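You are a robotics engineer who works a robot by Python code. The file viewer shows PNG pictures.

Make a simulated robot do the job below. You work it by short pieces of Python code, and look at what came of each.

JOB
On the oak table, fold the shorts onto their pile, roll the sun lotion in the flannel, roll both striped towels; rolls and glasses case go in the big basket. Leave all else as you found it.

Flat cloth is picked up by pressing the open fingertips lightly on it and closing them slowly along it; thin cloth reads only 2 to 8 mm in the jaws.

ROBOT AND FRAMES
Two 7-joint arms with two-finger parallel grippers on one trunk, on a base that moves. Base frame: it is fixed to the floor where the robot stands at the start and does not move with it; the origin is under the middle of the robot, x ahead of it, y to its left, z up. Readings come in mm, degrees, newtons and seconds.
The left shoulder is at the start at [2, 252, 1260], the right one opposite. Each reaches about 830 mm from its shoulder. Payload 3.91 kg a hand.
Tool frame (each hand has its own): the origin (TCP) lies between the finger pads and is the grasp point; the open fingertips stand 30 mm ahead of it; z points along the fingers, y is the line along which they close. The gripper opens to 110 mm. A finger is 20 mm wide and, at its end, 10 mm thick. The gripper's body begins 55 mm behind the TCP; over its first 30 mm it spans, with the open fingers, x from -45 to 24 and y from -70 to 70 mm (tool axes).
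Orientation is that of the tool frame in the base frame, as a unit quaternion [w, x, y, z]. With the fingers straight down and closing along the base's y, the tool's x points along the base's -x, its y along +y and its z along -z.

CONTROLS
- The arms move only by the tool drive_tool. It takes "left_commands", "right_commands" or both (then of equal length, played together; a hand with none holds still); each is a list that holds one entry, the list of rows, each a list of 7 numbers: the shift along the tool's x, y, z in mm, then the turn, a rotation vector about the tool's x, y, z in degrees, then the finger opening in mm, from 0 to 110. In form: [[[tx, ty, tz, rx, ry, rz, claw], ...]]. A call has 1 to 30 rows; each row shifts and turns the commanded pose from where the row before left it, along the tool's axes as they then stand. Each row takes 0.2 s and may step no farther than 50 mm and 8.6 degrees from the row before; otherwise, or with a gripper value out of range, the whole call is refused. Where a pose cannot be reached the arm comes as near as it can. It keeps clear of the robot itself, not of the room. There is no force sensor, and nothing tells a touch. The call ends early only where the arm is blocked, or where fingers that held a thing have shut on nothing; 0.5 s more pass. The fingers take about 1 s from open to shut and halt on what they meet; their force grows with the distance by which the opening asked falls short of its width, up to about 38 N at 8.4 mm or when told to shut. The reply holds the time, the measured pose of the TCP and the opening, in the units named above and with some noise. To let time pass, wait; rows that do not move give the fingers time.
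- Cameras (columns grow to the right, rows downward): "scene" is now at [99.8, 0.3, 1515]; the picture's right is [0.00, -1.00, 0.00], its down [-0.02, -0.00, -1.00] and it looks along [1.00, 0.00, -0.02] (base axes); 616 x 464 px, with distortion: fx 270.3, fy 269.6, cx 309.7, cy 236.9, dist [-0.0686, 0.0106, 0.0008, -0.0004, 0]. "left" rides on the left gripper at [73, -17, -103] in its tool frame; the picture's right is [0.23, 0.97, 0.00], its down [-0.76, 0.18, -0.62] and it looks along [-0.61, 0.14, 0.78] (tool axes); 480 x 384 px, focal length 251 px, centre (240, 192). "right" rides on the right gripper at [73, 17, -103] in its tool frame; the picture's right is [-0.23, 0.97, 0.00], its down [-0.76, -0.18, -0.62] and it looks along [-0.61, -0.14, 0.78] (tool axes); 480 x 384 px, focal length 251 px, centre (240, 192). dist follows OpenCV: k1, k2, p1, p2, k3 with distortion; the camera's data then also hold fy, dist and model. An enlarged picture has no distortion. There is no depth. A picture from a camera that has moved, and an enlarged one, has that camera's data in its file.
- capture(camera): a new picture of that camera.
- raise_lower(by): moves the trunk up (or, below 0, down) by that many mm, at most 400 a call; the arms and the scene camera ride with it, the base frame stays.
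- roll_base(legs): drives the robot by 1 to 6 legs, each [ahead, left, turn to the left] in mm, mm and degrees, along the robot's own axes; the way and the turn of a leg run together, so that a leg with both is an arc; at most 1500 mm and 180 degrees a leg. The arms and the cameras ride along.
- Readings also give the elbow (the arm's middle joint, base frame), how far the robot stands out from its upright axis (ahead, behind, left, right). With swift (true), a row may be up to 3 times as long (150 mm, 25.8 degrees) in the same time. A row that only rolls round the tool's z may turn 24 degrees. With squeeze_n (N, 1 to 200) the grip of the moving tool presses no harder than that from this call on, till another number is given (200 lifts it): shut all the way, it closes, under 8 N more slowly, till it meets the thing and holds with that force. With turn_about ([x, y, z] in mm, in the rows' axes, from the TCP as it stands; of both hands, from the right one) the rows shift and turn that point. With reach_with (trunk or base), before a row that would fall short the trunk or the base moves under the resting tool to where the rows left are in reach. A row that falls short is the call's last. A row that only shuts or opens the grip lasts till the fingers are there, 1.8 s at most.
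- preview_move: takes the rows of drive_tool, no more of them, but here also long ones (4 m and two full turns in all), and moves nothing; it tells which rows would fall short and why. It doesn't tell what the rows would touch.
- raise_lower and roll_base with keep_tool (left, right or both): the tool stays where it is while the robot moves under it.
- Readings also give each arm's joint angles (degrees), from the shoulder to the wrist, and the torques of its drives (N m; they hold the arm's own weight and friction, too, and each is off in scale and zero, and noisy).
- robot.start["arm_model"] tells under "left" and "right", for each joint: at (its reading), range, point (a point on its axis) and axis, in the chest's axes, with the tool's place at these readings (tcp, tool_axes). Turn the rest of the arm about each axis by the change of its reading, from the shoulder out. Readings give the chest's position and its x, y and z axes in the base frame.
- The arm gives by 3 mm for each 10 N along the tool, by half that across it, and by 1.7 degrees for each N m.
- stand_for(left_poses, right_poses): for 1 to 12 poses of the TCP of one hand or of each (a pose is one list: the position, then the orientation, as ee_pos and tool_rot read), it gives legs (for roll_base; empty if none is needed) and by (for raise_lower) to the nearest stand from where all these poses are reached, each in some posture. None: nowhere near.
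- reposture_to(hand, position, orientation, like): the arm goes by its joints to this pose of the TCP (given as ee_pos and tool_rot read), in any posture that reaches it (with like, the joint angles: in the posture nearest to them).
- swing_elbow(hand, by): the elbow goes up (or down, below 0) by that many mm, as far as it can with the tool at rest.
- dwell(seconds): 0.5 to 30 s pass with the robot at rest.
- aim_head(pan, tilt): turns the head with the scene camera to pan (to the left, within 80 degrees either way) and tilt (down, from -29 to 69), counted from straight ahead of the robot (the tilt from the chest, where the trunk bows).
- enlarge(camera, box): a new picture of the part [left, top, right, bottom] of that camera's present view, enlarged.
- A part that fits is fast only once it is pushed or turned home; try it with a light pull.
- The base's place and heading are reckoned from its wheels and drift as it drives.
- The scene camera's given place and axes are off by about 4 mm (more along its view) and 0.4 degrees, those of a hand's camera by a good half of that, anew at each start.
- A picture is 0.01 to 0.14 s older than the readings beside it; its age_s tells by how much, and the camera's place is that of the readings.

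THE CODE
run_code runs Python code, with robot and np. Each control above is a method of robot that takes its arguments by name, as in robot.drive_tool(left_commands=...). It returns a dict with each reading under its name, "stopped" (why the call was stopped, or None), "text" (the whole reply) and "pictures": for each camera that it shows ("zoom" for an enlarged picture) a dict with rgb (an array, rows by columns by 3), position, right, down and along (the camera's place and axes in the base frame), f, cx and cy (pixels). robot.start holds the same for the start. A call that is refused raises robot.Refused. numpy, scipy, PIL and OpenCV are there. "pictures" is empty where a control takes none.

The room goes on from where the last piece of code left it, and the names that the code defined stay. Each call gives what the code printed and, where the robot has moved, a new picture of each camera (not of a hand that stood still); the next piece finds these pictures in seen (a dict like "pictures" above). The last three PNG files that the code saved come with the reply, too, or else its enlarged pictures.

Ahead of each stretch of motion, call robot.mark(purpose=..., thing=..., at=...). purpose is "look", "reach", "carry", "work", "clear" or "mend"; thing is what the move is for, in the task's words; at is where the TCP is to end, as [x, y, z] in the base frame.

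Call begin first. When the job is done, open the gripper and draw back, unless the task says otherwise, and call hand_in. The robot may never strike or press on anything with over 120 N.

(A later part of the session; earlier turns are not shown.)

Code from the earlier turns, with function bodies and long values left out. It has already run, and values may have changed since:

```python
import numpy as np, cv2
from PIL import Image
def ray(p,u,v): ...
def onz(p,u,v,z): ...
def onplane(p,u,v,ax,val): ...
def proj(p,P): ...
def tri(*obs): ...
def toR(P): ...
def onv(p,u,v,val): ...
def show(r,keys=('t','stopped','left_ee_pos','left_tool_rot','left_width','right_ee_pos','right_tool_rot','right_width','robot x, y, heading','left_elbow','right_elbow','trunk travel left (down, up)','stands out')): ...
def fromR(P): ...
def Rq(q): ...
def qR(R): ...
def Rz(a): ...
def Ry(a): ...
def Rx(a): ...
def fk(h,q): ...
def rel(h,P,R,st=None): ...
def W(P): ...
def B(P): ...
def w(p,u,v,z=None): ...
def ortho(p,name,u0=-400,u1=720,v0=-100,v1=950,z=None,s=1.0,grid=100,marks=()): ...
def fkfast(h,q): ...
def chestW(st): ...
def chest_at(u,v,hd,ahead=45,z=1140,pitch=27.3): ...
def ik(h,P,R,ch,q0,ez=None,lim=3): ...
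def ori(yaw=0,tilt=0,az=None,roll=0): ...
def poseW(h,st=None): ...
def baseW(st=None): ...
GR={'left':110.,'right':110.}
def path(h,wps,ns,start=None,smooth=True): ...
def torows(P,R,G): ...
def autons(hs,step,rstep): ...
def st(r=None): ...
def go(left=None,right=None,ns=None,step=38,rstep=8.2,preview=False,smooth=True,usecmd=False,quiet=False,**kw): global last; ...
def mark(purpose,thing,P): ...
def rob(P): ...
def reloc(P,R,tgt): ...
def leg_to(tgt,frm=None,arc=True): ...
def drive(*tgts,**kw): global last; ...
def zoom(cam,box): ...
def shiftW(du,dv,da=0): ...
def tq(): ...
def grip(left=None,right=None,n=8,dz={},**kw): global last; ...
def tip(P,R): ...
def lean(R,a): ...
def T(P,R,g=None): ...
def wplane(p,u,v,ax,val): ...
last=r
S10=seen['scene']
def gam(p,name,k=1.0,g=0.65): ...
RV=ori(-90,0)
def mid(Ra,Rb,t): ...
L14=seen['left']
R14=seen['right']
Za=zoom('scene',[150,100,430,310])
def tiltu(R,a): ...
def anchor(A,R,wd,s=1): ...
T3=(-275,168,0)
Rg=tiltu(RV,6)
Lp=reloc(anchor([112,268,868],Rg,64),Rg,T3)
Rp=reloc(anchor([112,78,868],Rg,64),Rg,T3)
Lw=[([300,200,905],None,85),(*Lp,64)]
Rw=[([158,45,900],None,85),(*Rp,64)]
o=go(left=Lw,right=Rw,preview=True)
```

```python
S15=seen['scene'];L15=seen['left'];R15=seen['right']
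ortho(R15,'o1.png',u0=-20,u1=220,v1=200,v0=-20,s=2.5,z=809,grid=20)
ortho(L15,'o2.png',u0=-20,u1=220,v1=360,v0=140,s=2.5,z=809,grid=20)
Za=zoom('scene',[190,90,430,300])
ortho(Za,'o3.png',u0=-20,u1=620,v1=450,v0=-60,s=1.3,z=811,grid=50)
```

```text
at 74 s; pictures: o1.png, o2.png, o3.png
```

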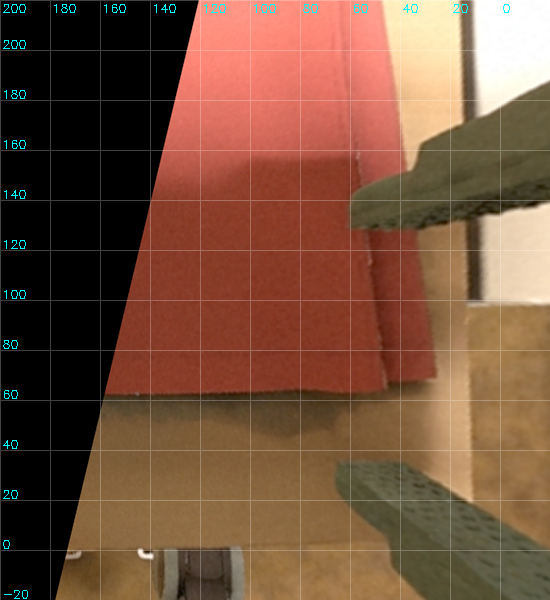

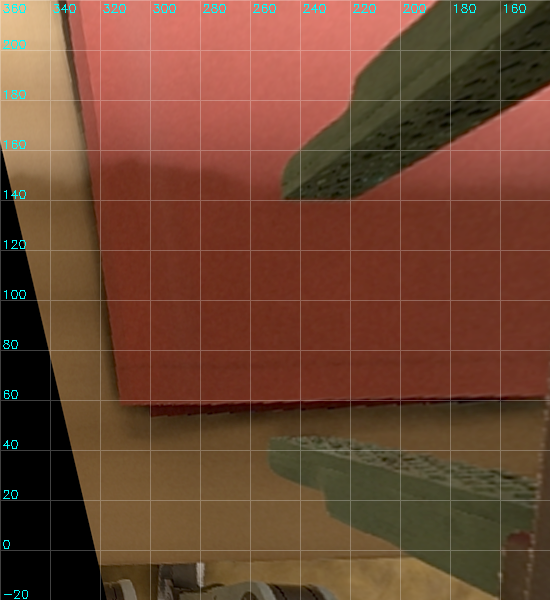

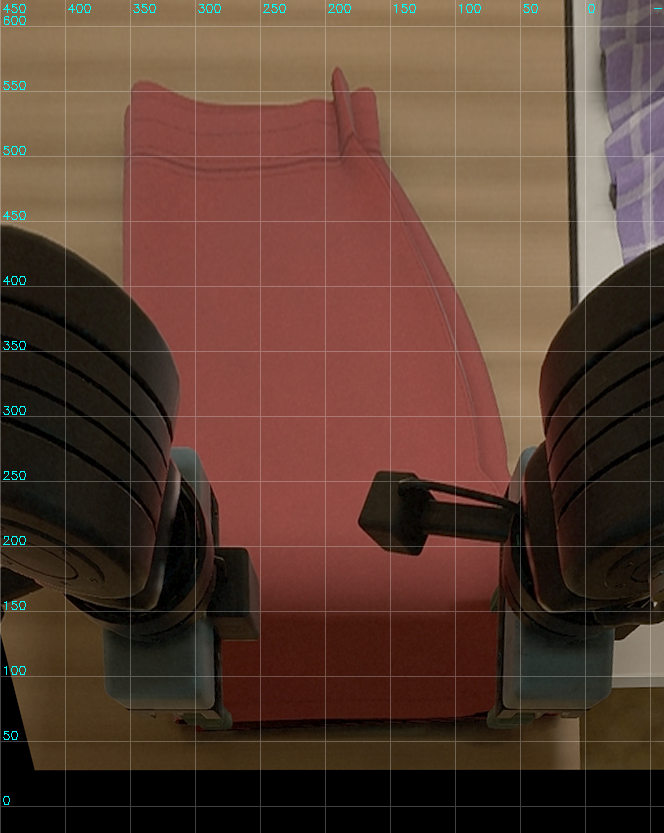

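```python
AL=np.array([107,274,808.]);AR=np.array([115,78,808.])
def tqs(n=6):
    a=[robot.capture(camera='scene') for i in range(1)]
    print([k for k in a[0].keys()])
tq()
r=go(left=[(anchor(AL+[0,0,15],Rg,64),Rg,64),(anchor(AL,Rg,64),Rg,64)],right=[(anchor(AR+[0,0,15],Rg,64),Rg,64),(anchor(AR,Rg,64),Rg,64)],ns=[2,3]);tq()
```

```text
[9.78, 0.7, 8.87, -1.08, -0.26, -0.12, 0.31] [12.58, -0.09, 6.69, 1.42, 0.0, 0.07, 0.15]
left err [0.  0.4 1.1] 0.3
right err [-0.1  0.3  0.6] 0.2
 left: p[ 72.  274.4 835.6] z[0.1, -0.0, -0.99] y[0.99, 0.0, 0.1] w 63.8 elbow[  90.5  567.3 1118.9] q[117, 30, -112, 131, 69, -75, 15]
 right: p[ 79.9  78.3 835.1] z[0.11, 0.0, -0.99] y[0.99, 0.0, 0.11] w 64.1 elbow[  78.5 -229.  1048.9] q[102, 31, -96, 129, -115, 88, 9]
 t 74.8 base [-274.2  170.1   -0.1] chest z 1139.5 stopped None
[8.71, 0.89, 7.83, -0.79, -0.27, 0.1, 0.24] [11.25, 0.33, 5.66, 1.87, -0.04, -0.15, 0.11]
at 75 s; pictures: scene, right, left
```

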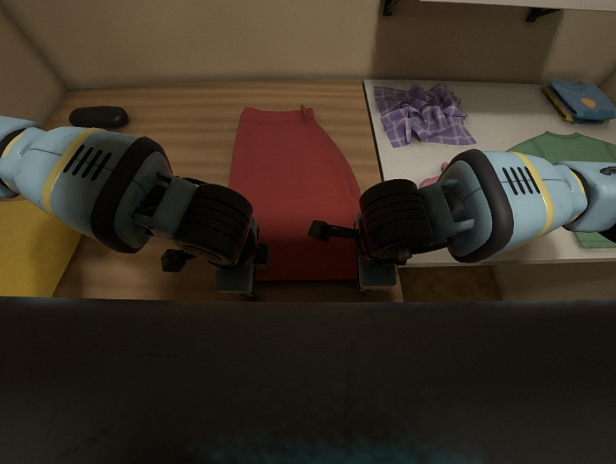

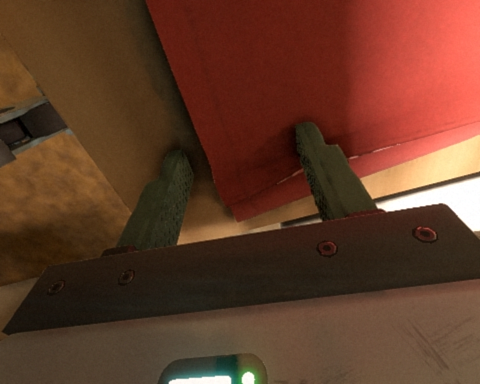

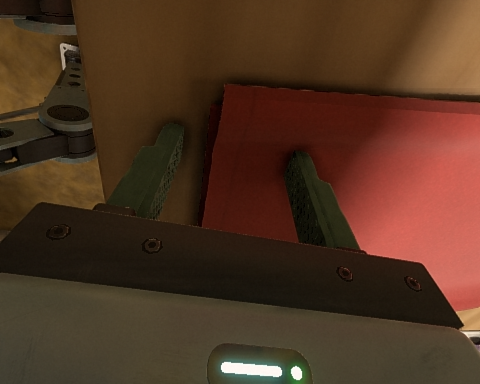

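```python
def gather(A,R0,w0,w1,a0,a1,n=7,s=1,tf=tiltu):
    wp=[]
    for t in np.linspace(0,1,n+1)[1:]:
        wd=w0+(w1-w0)*t;R=tf(R0,a0+(a1-a0)*t**1.5);wp.append((anchor(A,R,wd,s),R,wd))
    wp.append((wp[-1][0],wp[-1][1],0))
    return wp
mark('work','shorts',AR+[-15,0,27])
r=go(left=gather(AL+[0,0,-0.5],RV,64,19,6,12),right=gather(AR+[0,0,-1],RV,64,19,6,12),ns=[1]*8,usecmd=True);tq()
Za=zoom('left',[120,60,360,252]);Zb=zoom('right',[120,80,360,272])
```

```text
left err [ 1.4 -0.8  4.3] 0.7
right err [-0.1  0.1  2.2] 0.4
 left: p[ 92.8 273.2 839.2] z[0.22, -0.01, -0.98] y[0.98, -0.0, 0.22] w 4.6 elbow[  91.9  564.5 1125. ] q[119, 30, -113, 131, 63, -75, 17]
 right: p[ 99.4  78.1 836.6] z[0.21, 0.01, -0.98] y[0.98, 0.0, 0.21] w 6.4 elbow[  78.6 -230.1 1050.1] q[103, 31, -97, 129, -121, 88, 9]
 t 81.7 base [-274.2  170.1   -0.1] chest z 1139.2 stopped None
[7.34, 1.58, 4.28, 0.39, 0.63, -0.26, 0.25] [10.89, -0.12, 5.06, 1.96, 0.25, -0.01, 0.12]
at 82 s; pictures: scene, right, left, 118_zoom.png, 119_zoom.png
```

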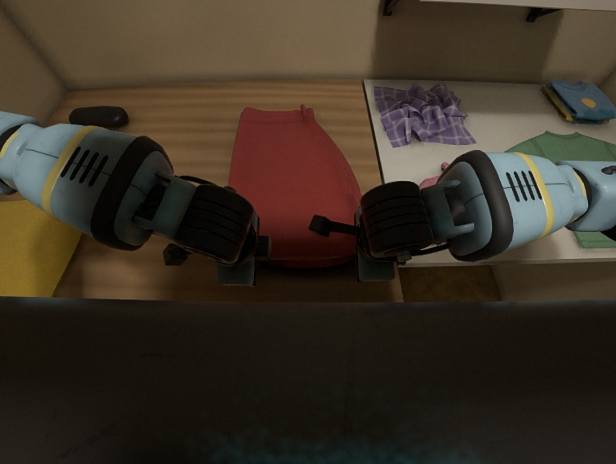

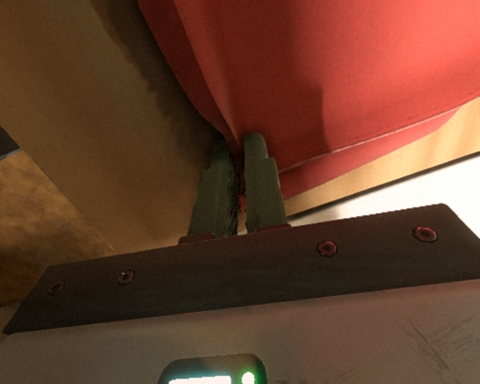

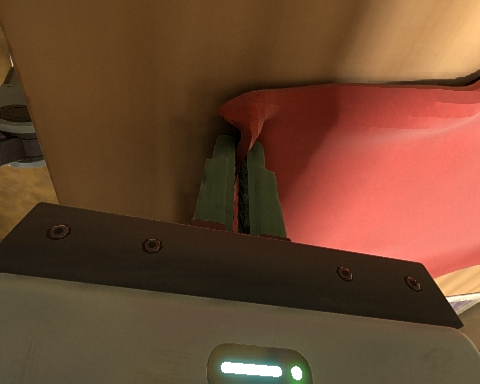

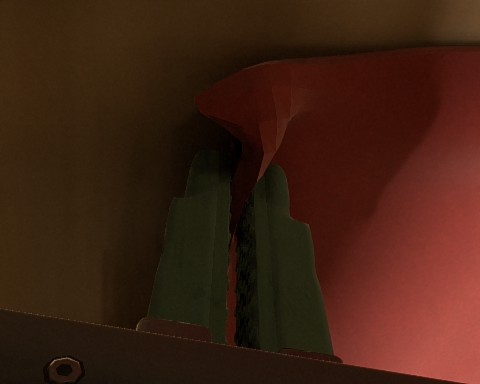

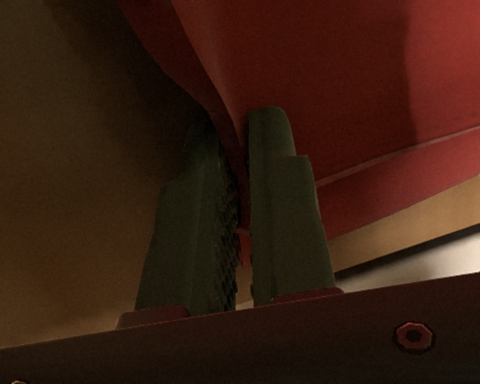

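```python
Zc=zoom('scene',[230,200,390,300])
gam(Zc,'o1.png',1.5,0.5);gam(Za,'o2.png',2,0.5);gam(Zb,'o3.png',2,0.5)
```

```text
at 82 s; pictures: o1.png, o2.png, o3.png
```

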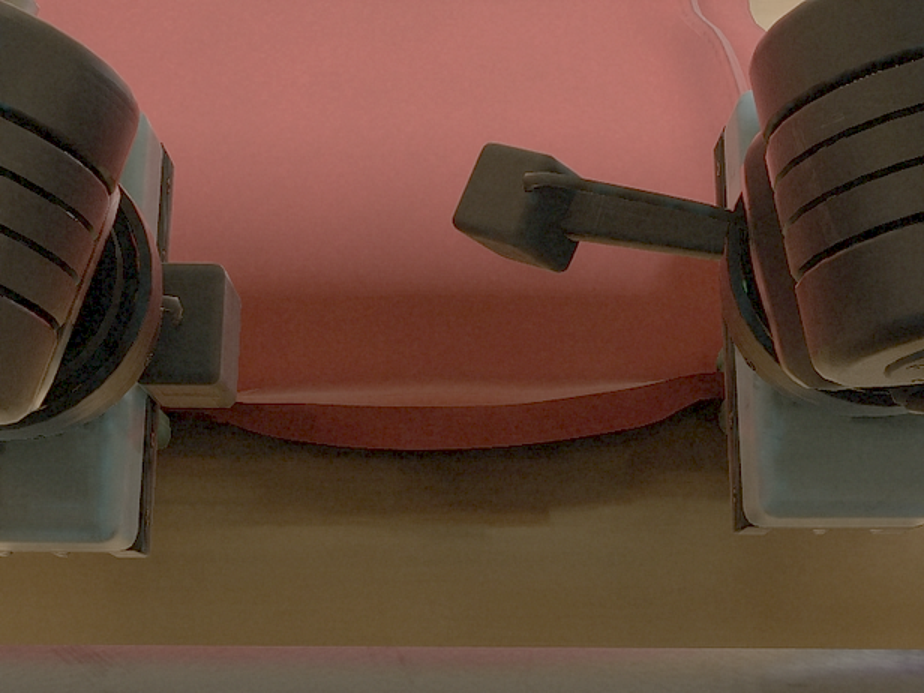

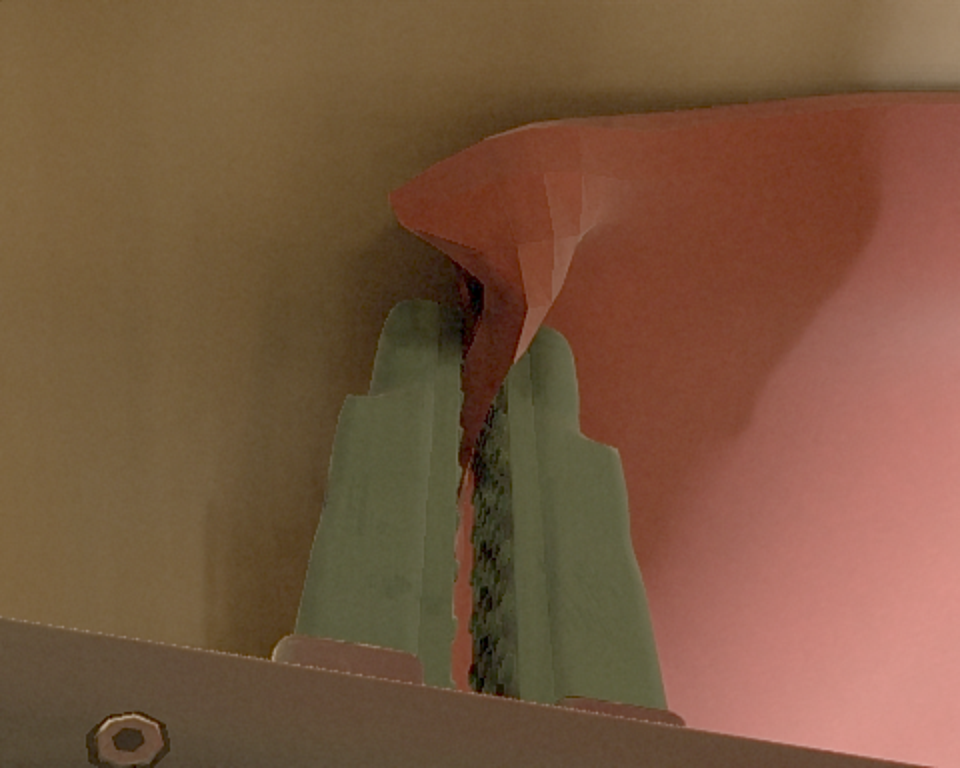

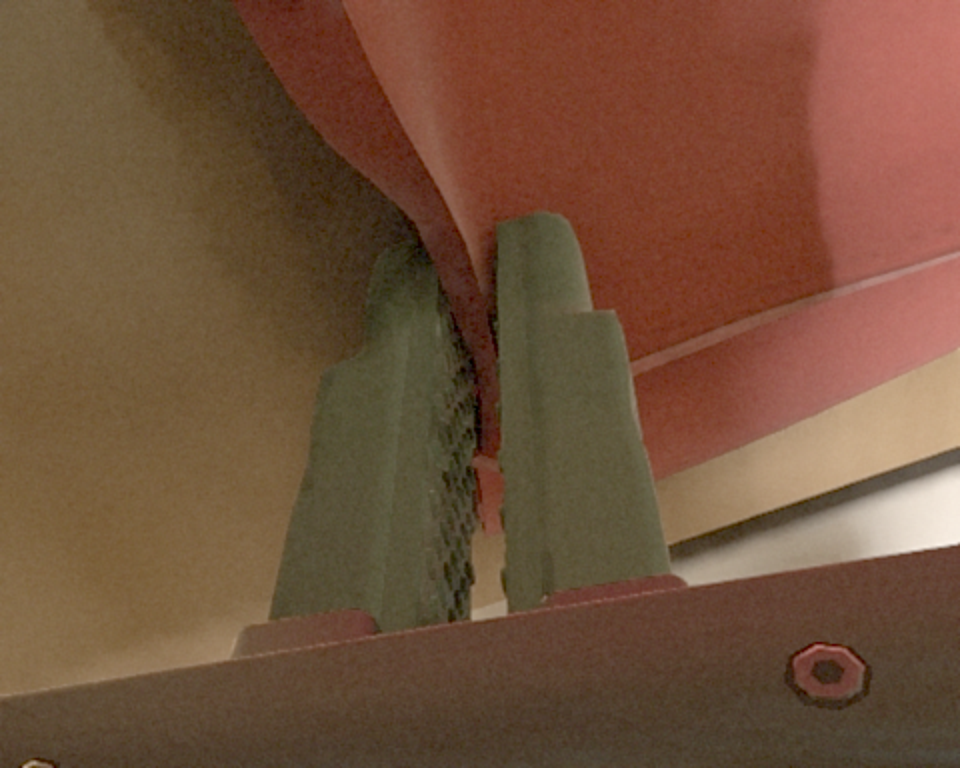

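```python
Rf=tiltu(RV,12)
mark('work','shorts',[115,78,890])
r=go(left=[T([118,274,865],Rf)],right=[T([123,78,865],Rf)],ns=[4],usecmd=True)
Zc=zoom('scene',[210,170,410,305]);gam(Zc,'o1.png',1.5,0.5)
```

```text
left err [ 0.8 -0.1  0.2] 0.4
right err [-0.1 -0.2 -0. ] 0.3
 left: p[112.5 273.9 894.5] z[0.2, -0.0, -0.98] y[0.98, -0.0, 0.2] w 3.8 elbow[  86.3  572.9 1159. ] q[125, 32, -108, 130, 74, -77, 11]
 right: p[116.7  77.8 894.3] z[0.21, 0.01, -0.98] y[0.98, 0.0, 0.21] w 4.9 elbow[  85.7 -231.4 1086.1] q[109, 32, -92, 129, -111, 91, 7]
 t 83.0 base [-274.2  170.1   -0.1] chest z 1138.9 stopped None
at 83 s; pictures: scene, right, left, o1.png
```

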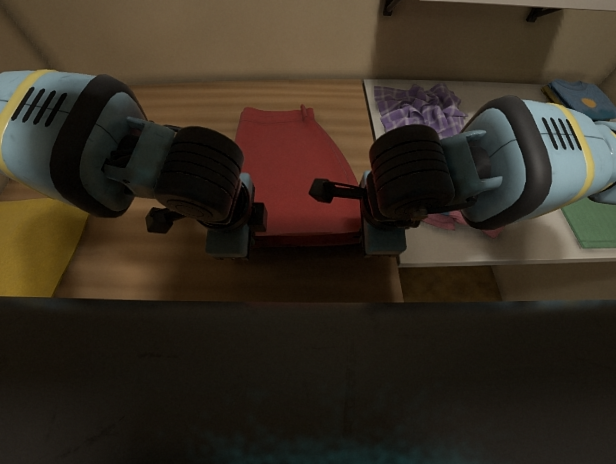

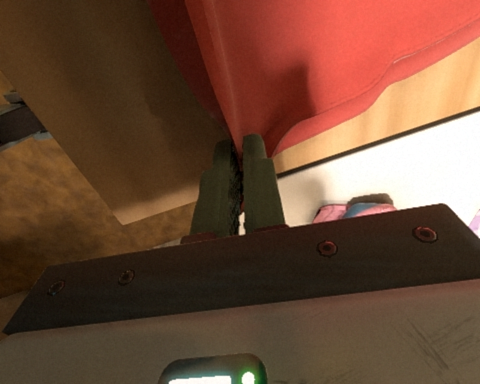

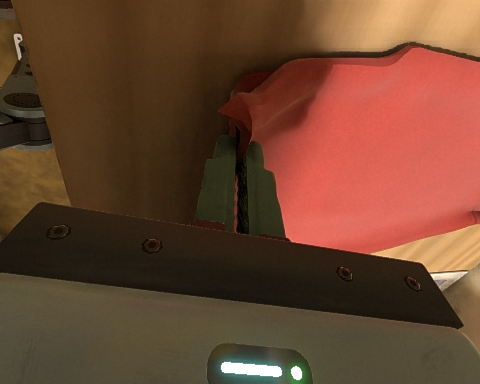

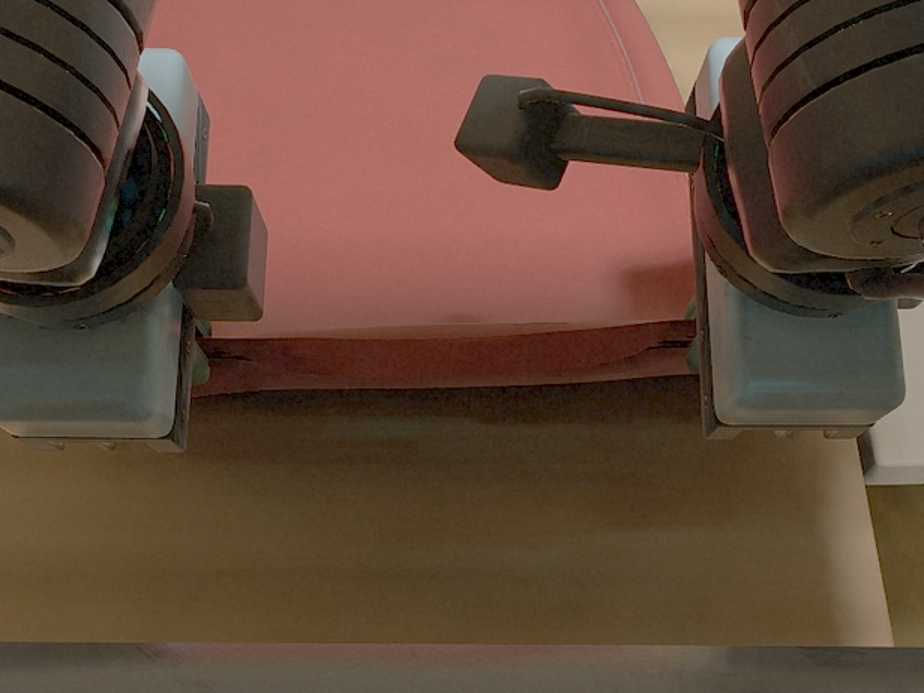

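```python
S16=seen['scene'];L16=seen['left'];R16=seen['right']
print(w(Zc,300,259,806),w(Zc,300,225,880),w(Zc,140,263,806),w(Zc,455,250,806))
Za=zoom('left',[170,30,370,190]);Zb=zoom('right',[130,0,380,200])
gam(Za,'o2.png',2,0.5);gam(Zb,'o3.png',2,0.5)
```

```text
[136.6 174.5 806. ] [121.7 173.9 880. ] [133.7 277.3 806. ] [143.1  74.2 806. ]
at 83 s; pictures: o2.png, o3.png
```

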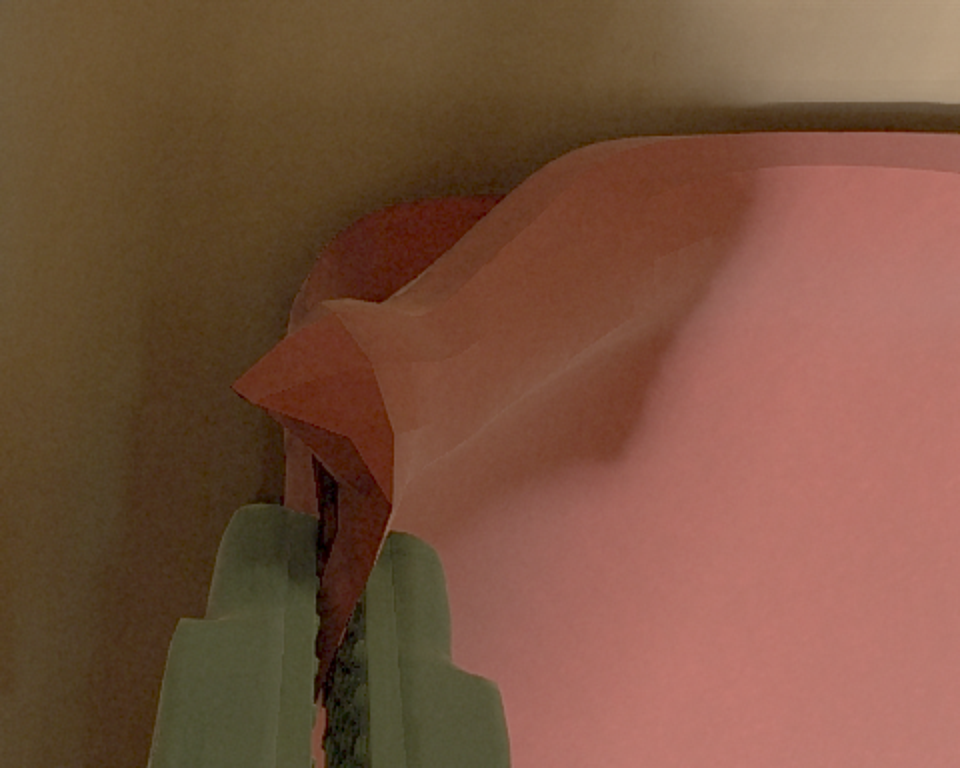

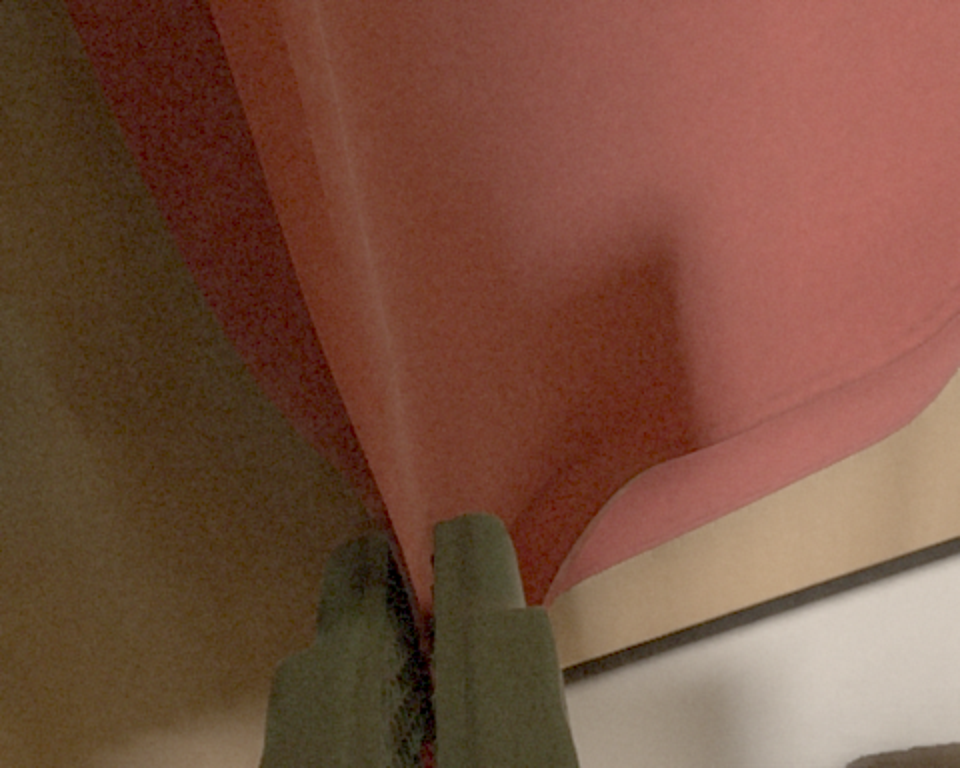

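```python
Lw=[T([185,274,920],tiltu(RV,16)),T([283,274,938],tiltu(RV,20))]
Rw=[T([190,78,920],tiltu(RV,16)),T([286,78,938],tiltu(RV,20))]
o=go(left=Lw,right=Rw,ns=[3,3],preview=True)
if 'every row' in o['text']:
    mark('work','shorts',[478,78,840])
    r=go(left=Lw,right=Rw,ns=[3,3],quiet=True)
    if not r['stopped']: r=drive((-158,170,0))
```

```text
[3, 3] every row is in reach
legs [[116.2, 0.0, 0.1]] took 1.8
 left: p[388.8 277.6 966.8] z[0.34, 0.0, -0.94] y[0.94, 0.0, 0.34] w 3.8 elbow[ 206.1  558.3 1190.1] q[130, 29, -103, 104, 79, -76, -13]
 right: p[392.8  81.4 965.9] z[0.34, 0.0, -0.94] y[0.94, 0.0, 0.34] w 4.9 elbow[ 218.1 -206.6 1127.2] q[116, 28, -86, 102, -110, 88, -16]
 t 86.5 base [-152.6  170.8    0.4] chest z 1140.5 stopped None
at 86 s; pictures: scene, right, left
```

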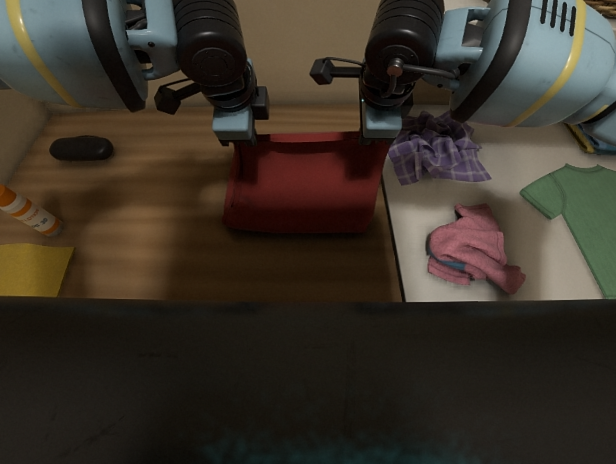

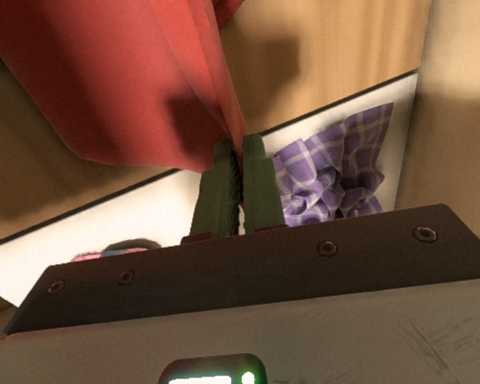

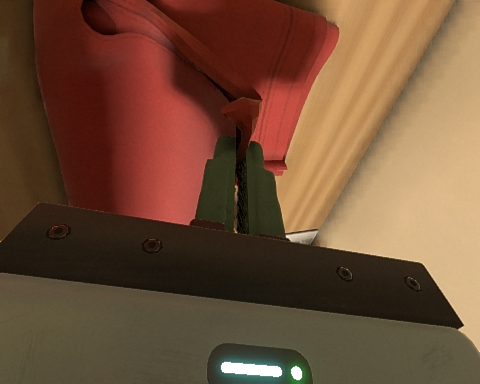

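```python
S17=seen['scene'];L17=seen['left'];R17=seen['right']
Zc=zoom('scene',[200,100,420,265]);gam(Zc,'o1.png',1.5,0.5)
Za=zoom('left',[30,0,350,256]);Zb=zoom('right',[0,0,300,240])
gam(Za,'o2.png',2,0.6);gam(Zb,'o3.png',2,0.6)
```

```text
at 87 s; pictures: o1.png, o2.png, o3.png
```

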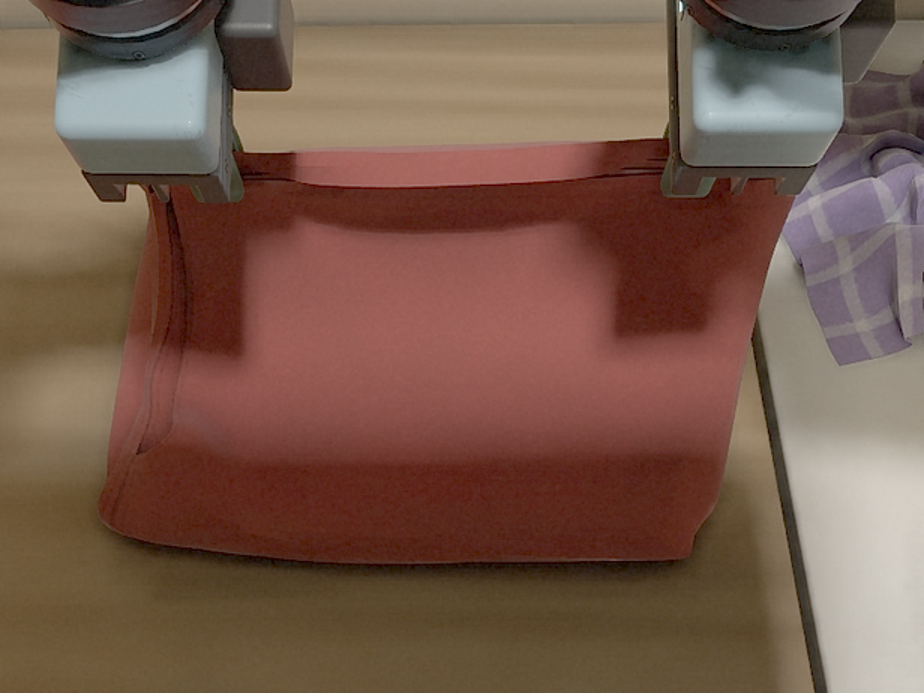

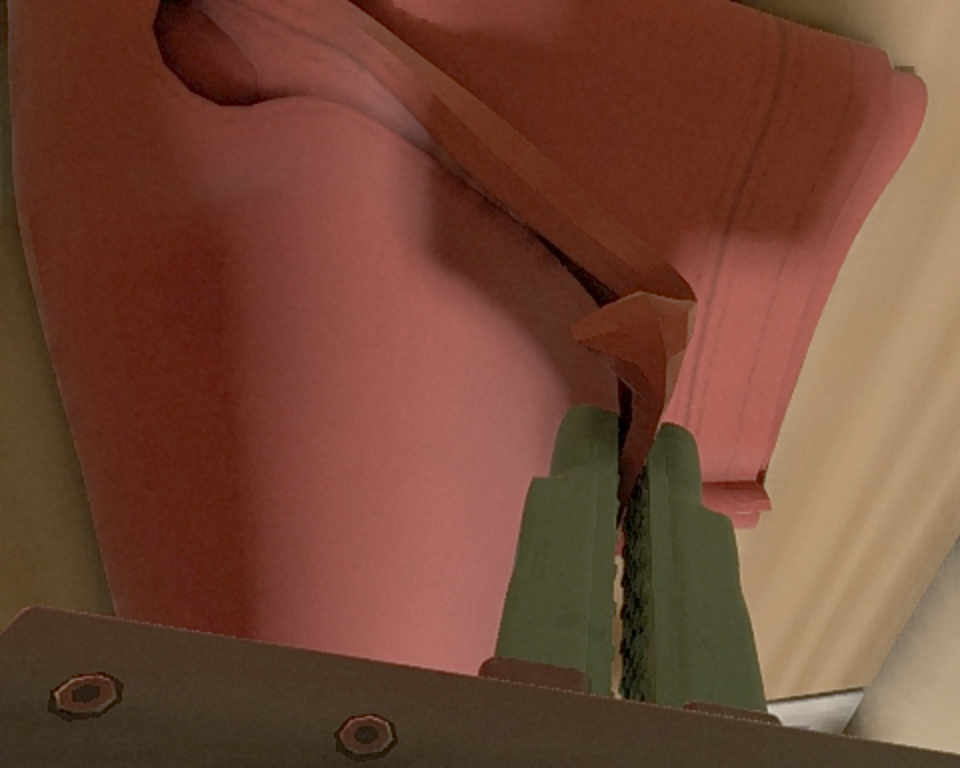

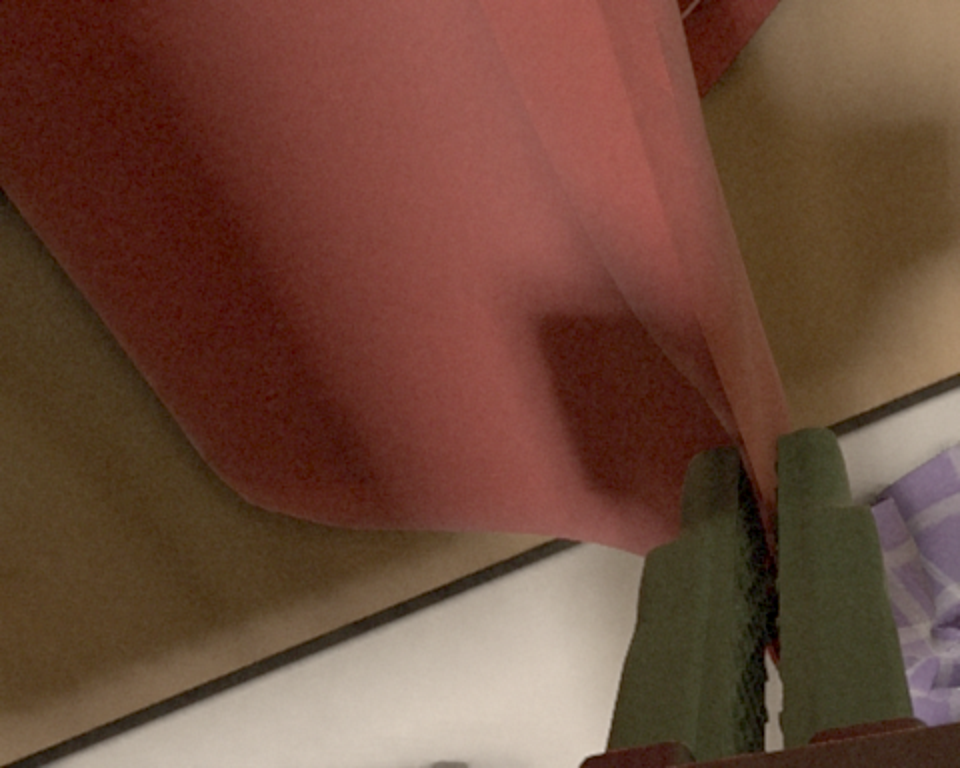

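```python
print(w(L17,339,33,825),w(L17,286,168,815),w(S17,300,234,810))
R2=tiltu(RV,19)
def trail(A,R,wd): return anchor(A,R,wd,-1)
Lw=[T([450,277,890],R2),T([478,277,826],R2)]
Rw=[T([454,80,885],R2),T([484,80,818],R2)]
o=go(left=Lw+[(trail([535,277,826],R2,30),R2,30)],right=Rw+[(trail([541,80,816],R2,30),R2,30)],ns=[3,4,3],preview=True)
if 'every row' in o['text']:
    r=go(left=Lw,right=Rw,ns=[3,4])
```

```text
[528.5 343.2 825. ] [540.7 177.9 815. ] [280.2 192.3 810. ]
[3, 4, 3] every row is in reach
left err [ 0.6 -1.4  1.4] 0.4
right err [0.6 1.1 1.2] 0.3
 left: p[468.8 275.6 855.8] z[0.33, -0.0, -0.94] y[0.94, 0.0, 0.33] w 4.1 elbow[ 227.9  513.2 1120. ] q[117, 20, -106, 80, 75, -64, -24]
 right: p[474.8  81.1 847.6] z[0.33, 0.01, -0.94] y[0.94, 0.0, 0.33] w 5.2 elbow[ 226.  -161.8 1068. ] q[106, 20, -91, 76, -116, 73, -29]
 t 88.7 base [-152.3  170.8    0.4] chest z 1140.6 stopped None
at 89 s; pictures: scene, right, left
```

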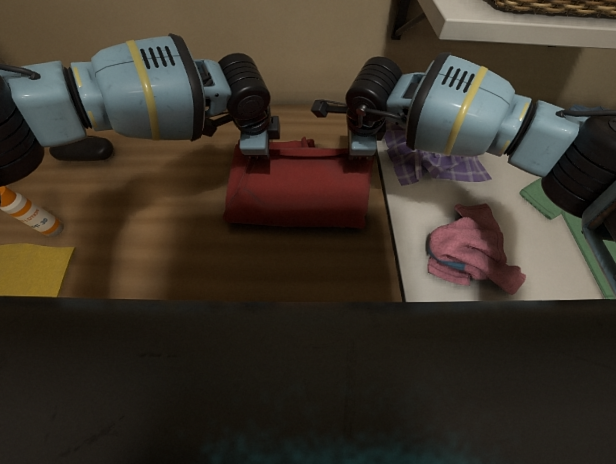

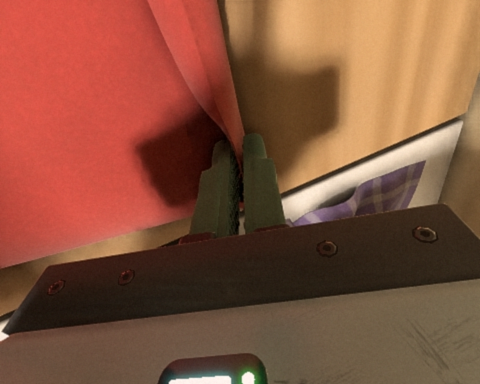

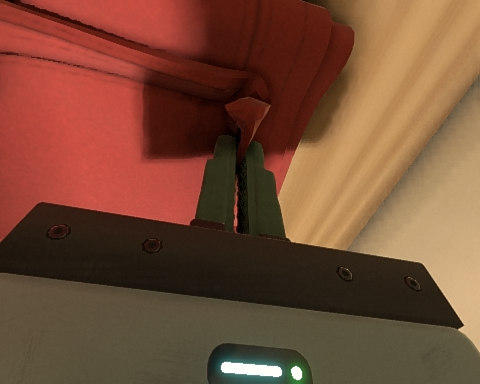

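```python
Lw=[(trail([477,277,824],R2,26),R2,26),(trail([510,277,823.5],R2,30),R2,30),(trail([548,277,826],R2,30),R2,30),(trail([540,280,880],R2,40),R2,40)]
Rw=[(trail([483,80,815],R2,26),R2,26),(trail([516,80,814],R2,30),R2,30),(trail([554,80,816],R2,30),R2,30),(trail([535,95,868],R2,40),R2,40)]
o=go(left=Lw,right=Rw,ns=[2,3,3,3],preview=True)
if 'every row' in o['text']:
    mark('clear','shorts',Rw[-1][0])
    r=go(left=Lw,right=Rw,ns=[2,3,3,3])
```

```text
[2, 3, 3, 3] every row is in reach
STOPPED t: 91.4
left_ee_pos: [2489.6, 76.0, 883.8]
left_tool_rot: [0.122, 0.729, 0.664, 0.114]
left_width: 40.0
left_joint angles: [115.6, 9.8, -101.5, 50.8, 82.6, -65.6, -45.8]
left_joint torques: [14.83, 1.02, 7.93, -3.74, -0.38, 0.21, 0.32]
left_elbow: [2192.0, 276.9, 1115.0]
right_ee_pos: [2469.3, -118.8, 855.9]
right_tool_rot: [0.114, 0.728, 0.668, 0.098]
right_width: 40.0
right_joint angles: [107.5,
left err [  3.6  -0.9 -31.1] 0.4
right err [  5.7 -11.7 -47. ] 1.8
 left: p[552.7 279.1 883.8] z[0.33, 0.0, -0.94] y[0.94, -0.0, 0.33] w 40.0 elbow[ 238.4  452.8 1115. ] q[116, 10, -102, 51, 83, -66, -46]
 right: p[549.8  83.3 855.9] z[0.3, -0.01, -0.95] y[0.95, 0.0, 0.3] w 40.0 elbow[ 237.2  -86.2 1075.1] q[108, 6, -88, 46, -110, 71, -48]
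 t 91.4 base [-152.2  170.8    0.4] chest z 1140.1 stopped stopped in row 11 (right hand): the arm was blocked; the commanded pose is now the measured one
at 91 s; pictures: scene, right, left
```

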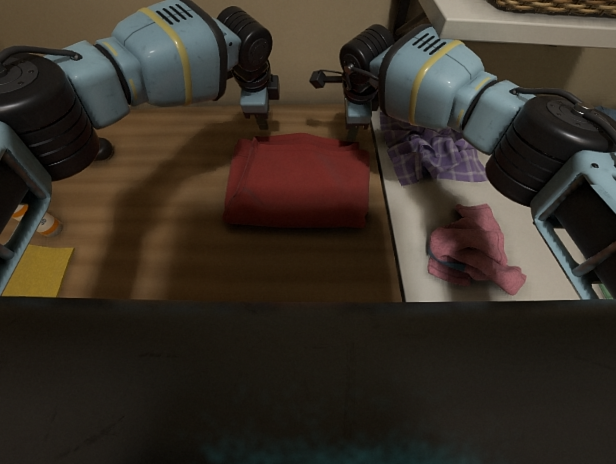

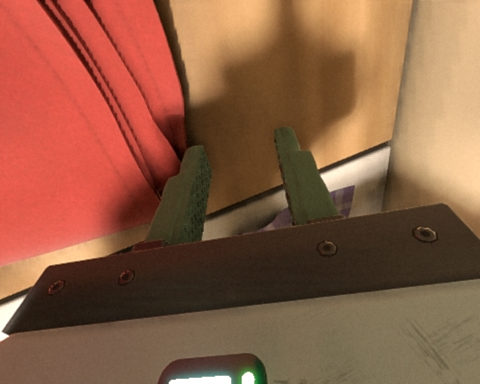

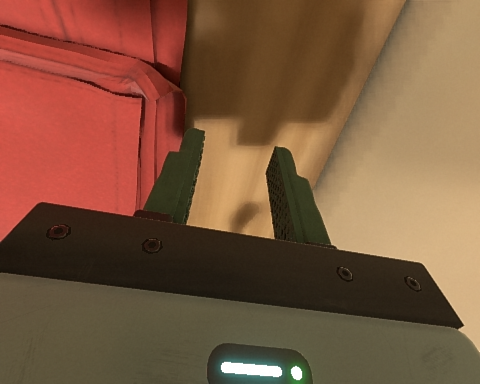

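```python
S18=seen['scene'];L18=seen['left'];R18=seen['right']
tq()
Zc=zoom('scene',[330,0,530,150]);gam(Zc,'o1.png',1.5,0.6)
Image.fromarray(S10['rgb'][0:120,480:616]).resize((816,720),Image.BICUBIC).save('o2.png')
Zd=zoom('scene',[205,110,395,252]);gam(Zd,'o3.png',1.5,0.6)
```

```text
[14.83, 1.02, 7.93, -3.74, -0.38, 0.21, 0.32] [29.54, -2.72, 7.34, 1.89, -0.3, -0.22, 0.1]
at 91 s; pictures: o1.png, o2.png, o3.png
```

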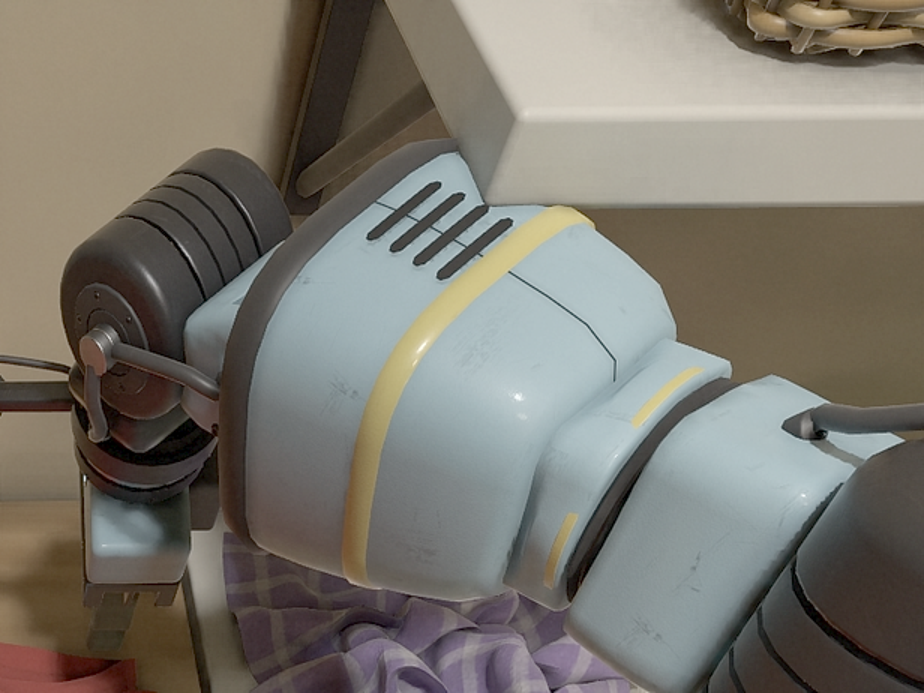

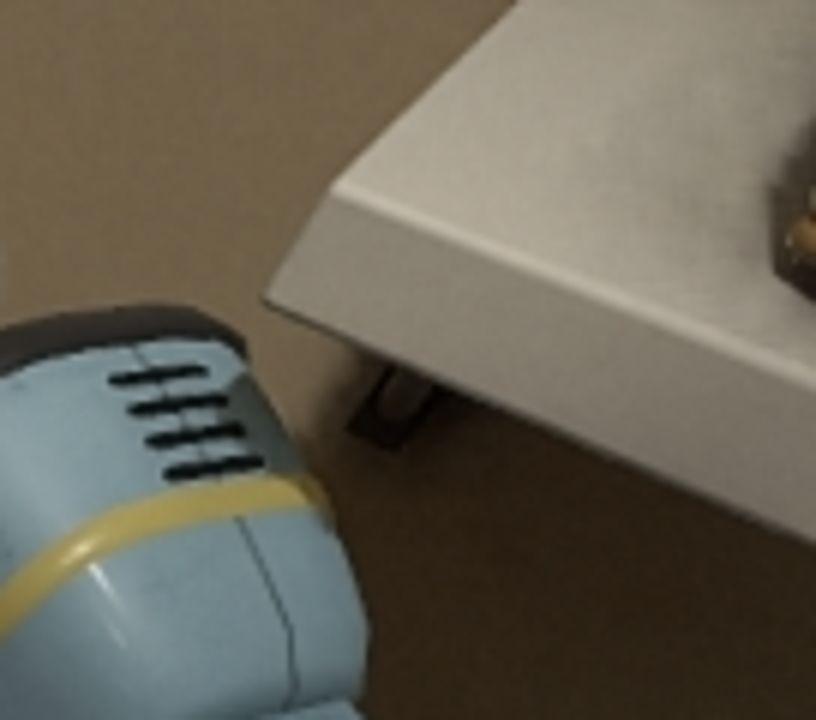

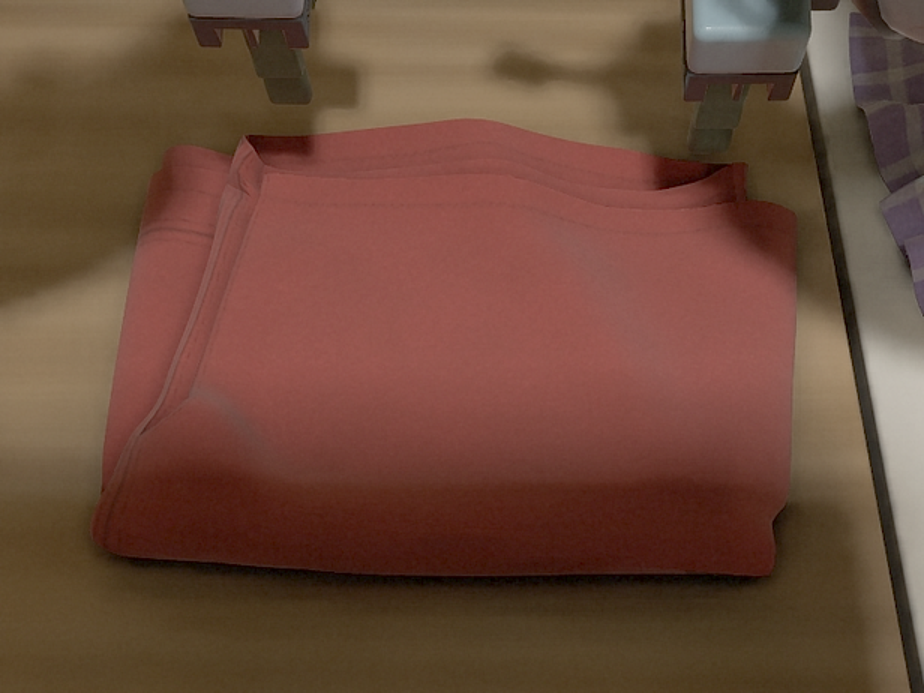

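```python
a=tri((Zc,520/1.5,111/1.5),(S10,480+334/6-.4,186/6-.4));b=tri((Zc,487/1.5,204/1.5),(S10,480+264/6-.4,297/6-.4));print(W(a[0]),a[1],W(b[0]),b[1])
q=last['right_joint angles'];cp,CR=chestW(last);p,Rr,pts=fkfast('right',q);E=cp+CR@pts[3];Wr=cp+CR@pts[5]
d=(E-Wr)/np.linalg.norm(E-Wr);x=W(b[0])-Wr;print('along from wrist',x@d,'radial',np.linalg.norm(x-(x@d)*d))
mark('mend','white shelf (free the forearm)',[550,83,856])
r=robot.swing_elbow(hand='right',by=-55);last=r;st();tq()
```

```text
[ 431.9   -4.8 1124.1] [0.2, 0.2] [ 429.6   -4.8 1101. ] [0.2, 0.2]
along from wrist 110.06011213720656 radial 64.33939466164622
 left: p[551.  279.3 883.7] z[0.33, -0.0, -0.95] y[0.95, -0.0, 0.33] w 40.0 elbow[ 238.5  453.1 1113.9] q[116, 10, -101, 51, 83, -66, -46]
 right: p[549.3  84.7 858.7] z[0.3, -0.01, -0.95] y[0.95, 0.01, 0.3] w 40.0 elbow[ 225.8  -69.4 1023.8] q[96, 3, -56, 46, -138, 82, -55]
 t 92.8 base [-152.3  170.8    0.4] chest z 1138.3 stopped None
[15.72, 1.28, 7.55, -2.55, -0.38, 0.19, 0.3] [21.75, -1.82, 4.12, 4.95, -0.1, -0.23, 0.17]
at 93 s; pictures: scene
```

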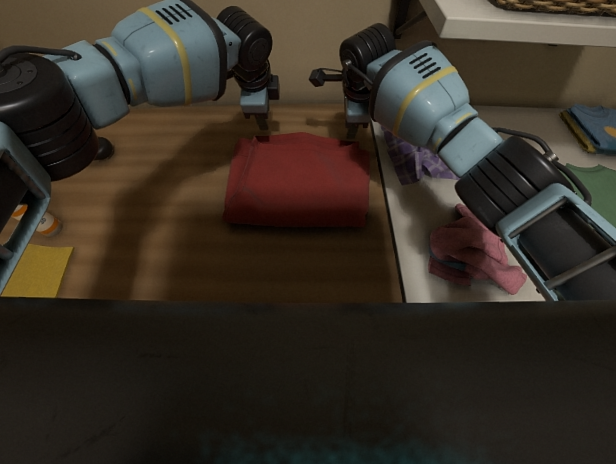

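```python
OB=dict(table=[0,700,0,915,770,801],wtable=[90,700,-900,0,770,801],witems=[140,660,-700,-15,800,862],wing=[-750,0,557,915,770,801],
 wallL=[-3000,800,915,1200,0,2500],wallB=[700,900,-1500,1200,0,2500],wshelf=[428,700,-450,-3,1099,1126],wbask=[440,700,-400,-70,1120,1230],
 shelf=[-738,-238,710,915,1148,1187],towels=[-738,-235,715,915,1185,1275],basket=[-738,-338,568,910,800,935],lotion=[275,325,697,747,800,955],
 counter=[-1700,-745,575,915,700,905],teapot=[-950,-760,600,915,900,1230],cab=[-1900,-900,580,915,1325,2100])
def sdbox(P,b):
    P=np.atleast_2d(P);lo=np.array(b[0::2]);hi=np.array(b[1::2]);d=np.maximum(lo-P,P-hi)
    return np.linalg.norm(np.maximum(d,0),axis=1)+np.minimum(d.max(1),0)
def spheres(h,q,ch,wd=60):
    cp,CR=ch;p,R,pts=fkfast(h,q);S=cp+CR@pts[1];E=cp+CR@pts[3];Wr=cp+CR@pts[5];p=cp+CR@p;R=CR@R
    o=[(S+(E-S)*t,r,'upper') for t,r in((0,80),(.25,78),(.5,70),(.75,62))]+[(E,76,'elbow')]
    d=(E-Wr)/np.linalg.norm(E-Wr)
    o+=[(Wr+d*t,r,'fore') for t,r in((60,58),(100,70),(145,68),(200,54),(250,54))]+[(Wr,58,'wrist'),(p-R[:,2]*130,42,'wrist')]
    hy=max(52,wd/2+15);sy=-17 if h=='left' else 17
    o+=[(p+R@np.array([x,y,z]),6,'body') for x in(-39,18) for y in(-hy+6,0,hy-6) for z in(-61,-95)]+[(p+R@np.array([80,sy,-108]),22,'cam')]
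    return o
def clear(h,q,ch,wd=60,skip=()):
    sp=spheres(h,q,ch,wd);C=np.array([s[0] for s in sp]);r=np.array([s[1] for s in sp]);out={}
    for n,b in OB.items():
        if n in skip: continue
        d=sdbox(C,b)-r;i=int(d.argmin());out[n]=(float(d[i]),sp[i][2])
    return out
def swivel(S,E,Wr):
    a=(Wr-S)/np.linalg.norm(Wr-S);e=E-S-((E-S)@a)*a;up=np.array([0,0,1.])-a[2]*a
    return np.degrees(np.arctan2(np.cross(up,e)@a,up@e))
def sim(left=None,right=None,ns=None,ch=None,q0=None,start=None,thr=45,skip=(),every=2,show=True):
    hs={h:v for h,v in(('left',left),('right',right)) if v};ns=ns or autons(hs,38,8.2);ch=ch or chestW(last);res={}
    for h,wps in hs.items():
        q=np.array((q0 or {}).get(h,last[h+'_joint angles']));P,R,G=path(h,wps,ns,start=(start or {}).get(h));worst={};em=0
        for i in list(range(every,len(P)-1,every))+[len(P)-1]:
            q,e,E,Wr=ik(h,P[i],R[i],ch,q,lim=1);em=max(em,e)
            for n,(d,part) in clear(h,q,ch,G[i],skip).items():
                if d<worst.get(n,(1e9,))[0]: worst[n]=(round(d),part,i)
        res[h]=q
        if show: print(' sim',h,'ikerr',round(em,1),'q',q.round().astype(int).tolist(),'elbow',E,{n:v for n,v in worst.items() if v[0]<thr})
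    return res
def now_clear(thr=60,ch=None):
    for h in('left','right'): print(h,{n:(round(d),p) for n,(d,p) in clear(h,last[h+'_joint angles'],ch or chestW(last),GR[h]).items() if d<thr})
now_clear()
Zd=zoom('scene',[205,110,395,252])
ortho(Zd,'o3.png',u0=250,u1=620,v1=400,v0=-20,s=2,z=818,grid=50)
```

```text
left {}
right {'wshelf': (8, 'fore')}
at 93 s; pictures: o3.png
```

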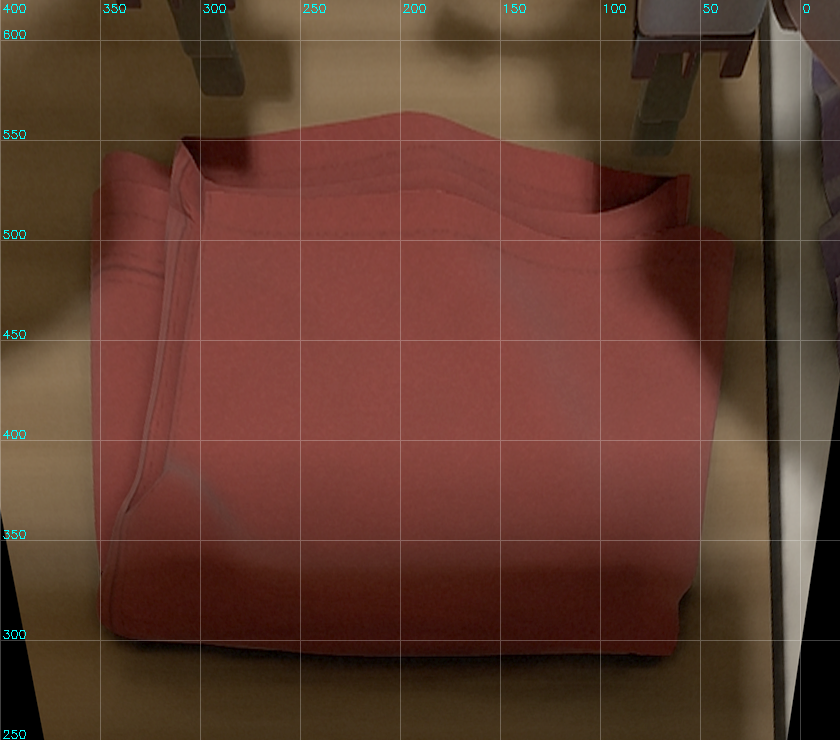

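```python
Rg=tiltu(RV,10)
AL=np.array([360,305,817.]);AR=np.array([357,112,817.])
Lw=[T([530,310,885],tiltu(RV,24),50),T([430,308,890],tiltu(RV,18),65),(anchor(AL+[0,0,55],Rg,78),Rg,78)]
Rw=[T([535,125,862],tiltu(RV,32),50),T([430,120,872],tiltu(RV,22),65),(anchor(AR+[0,0,55],Rg,78),Rg,78)]
sim(left=Lw,right=Rw,ns=[3,3,4],every=1,thr=70,skip=('table',))
o=go(left=Lw,right=Rw,ns=[3,3,4],preview=True)
```

```text
sim left ikerr 0.0 q [123, 35, -105, 114, 79, -75, -9] elbow [ 193.8  592.4 1150.2] {}
 sim right ikerr 0.0 q [83, 17, -58, 109, -129, 114, -19] elbow [ 185.  -153.1  955.7] {'witems': (12, 'elbow', 9), 'wshelf': (18, 'fore', 1)}
[3, 3, 4] every row is in reach
at 93 s; pictures: scene
```

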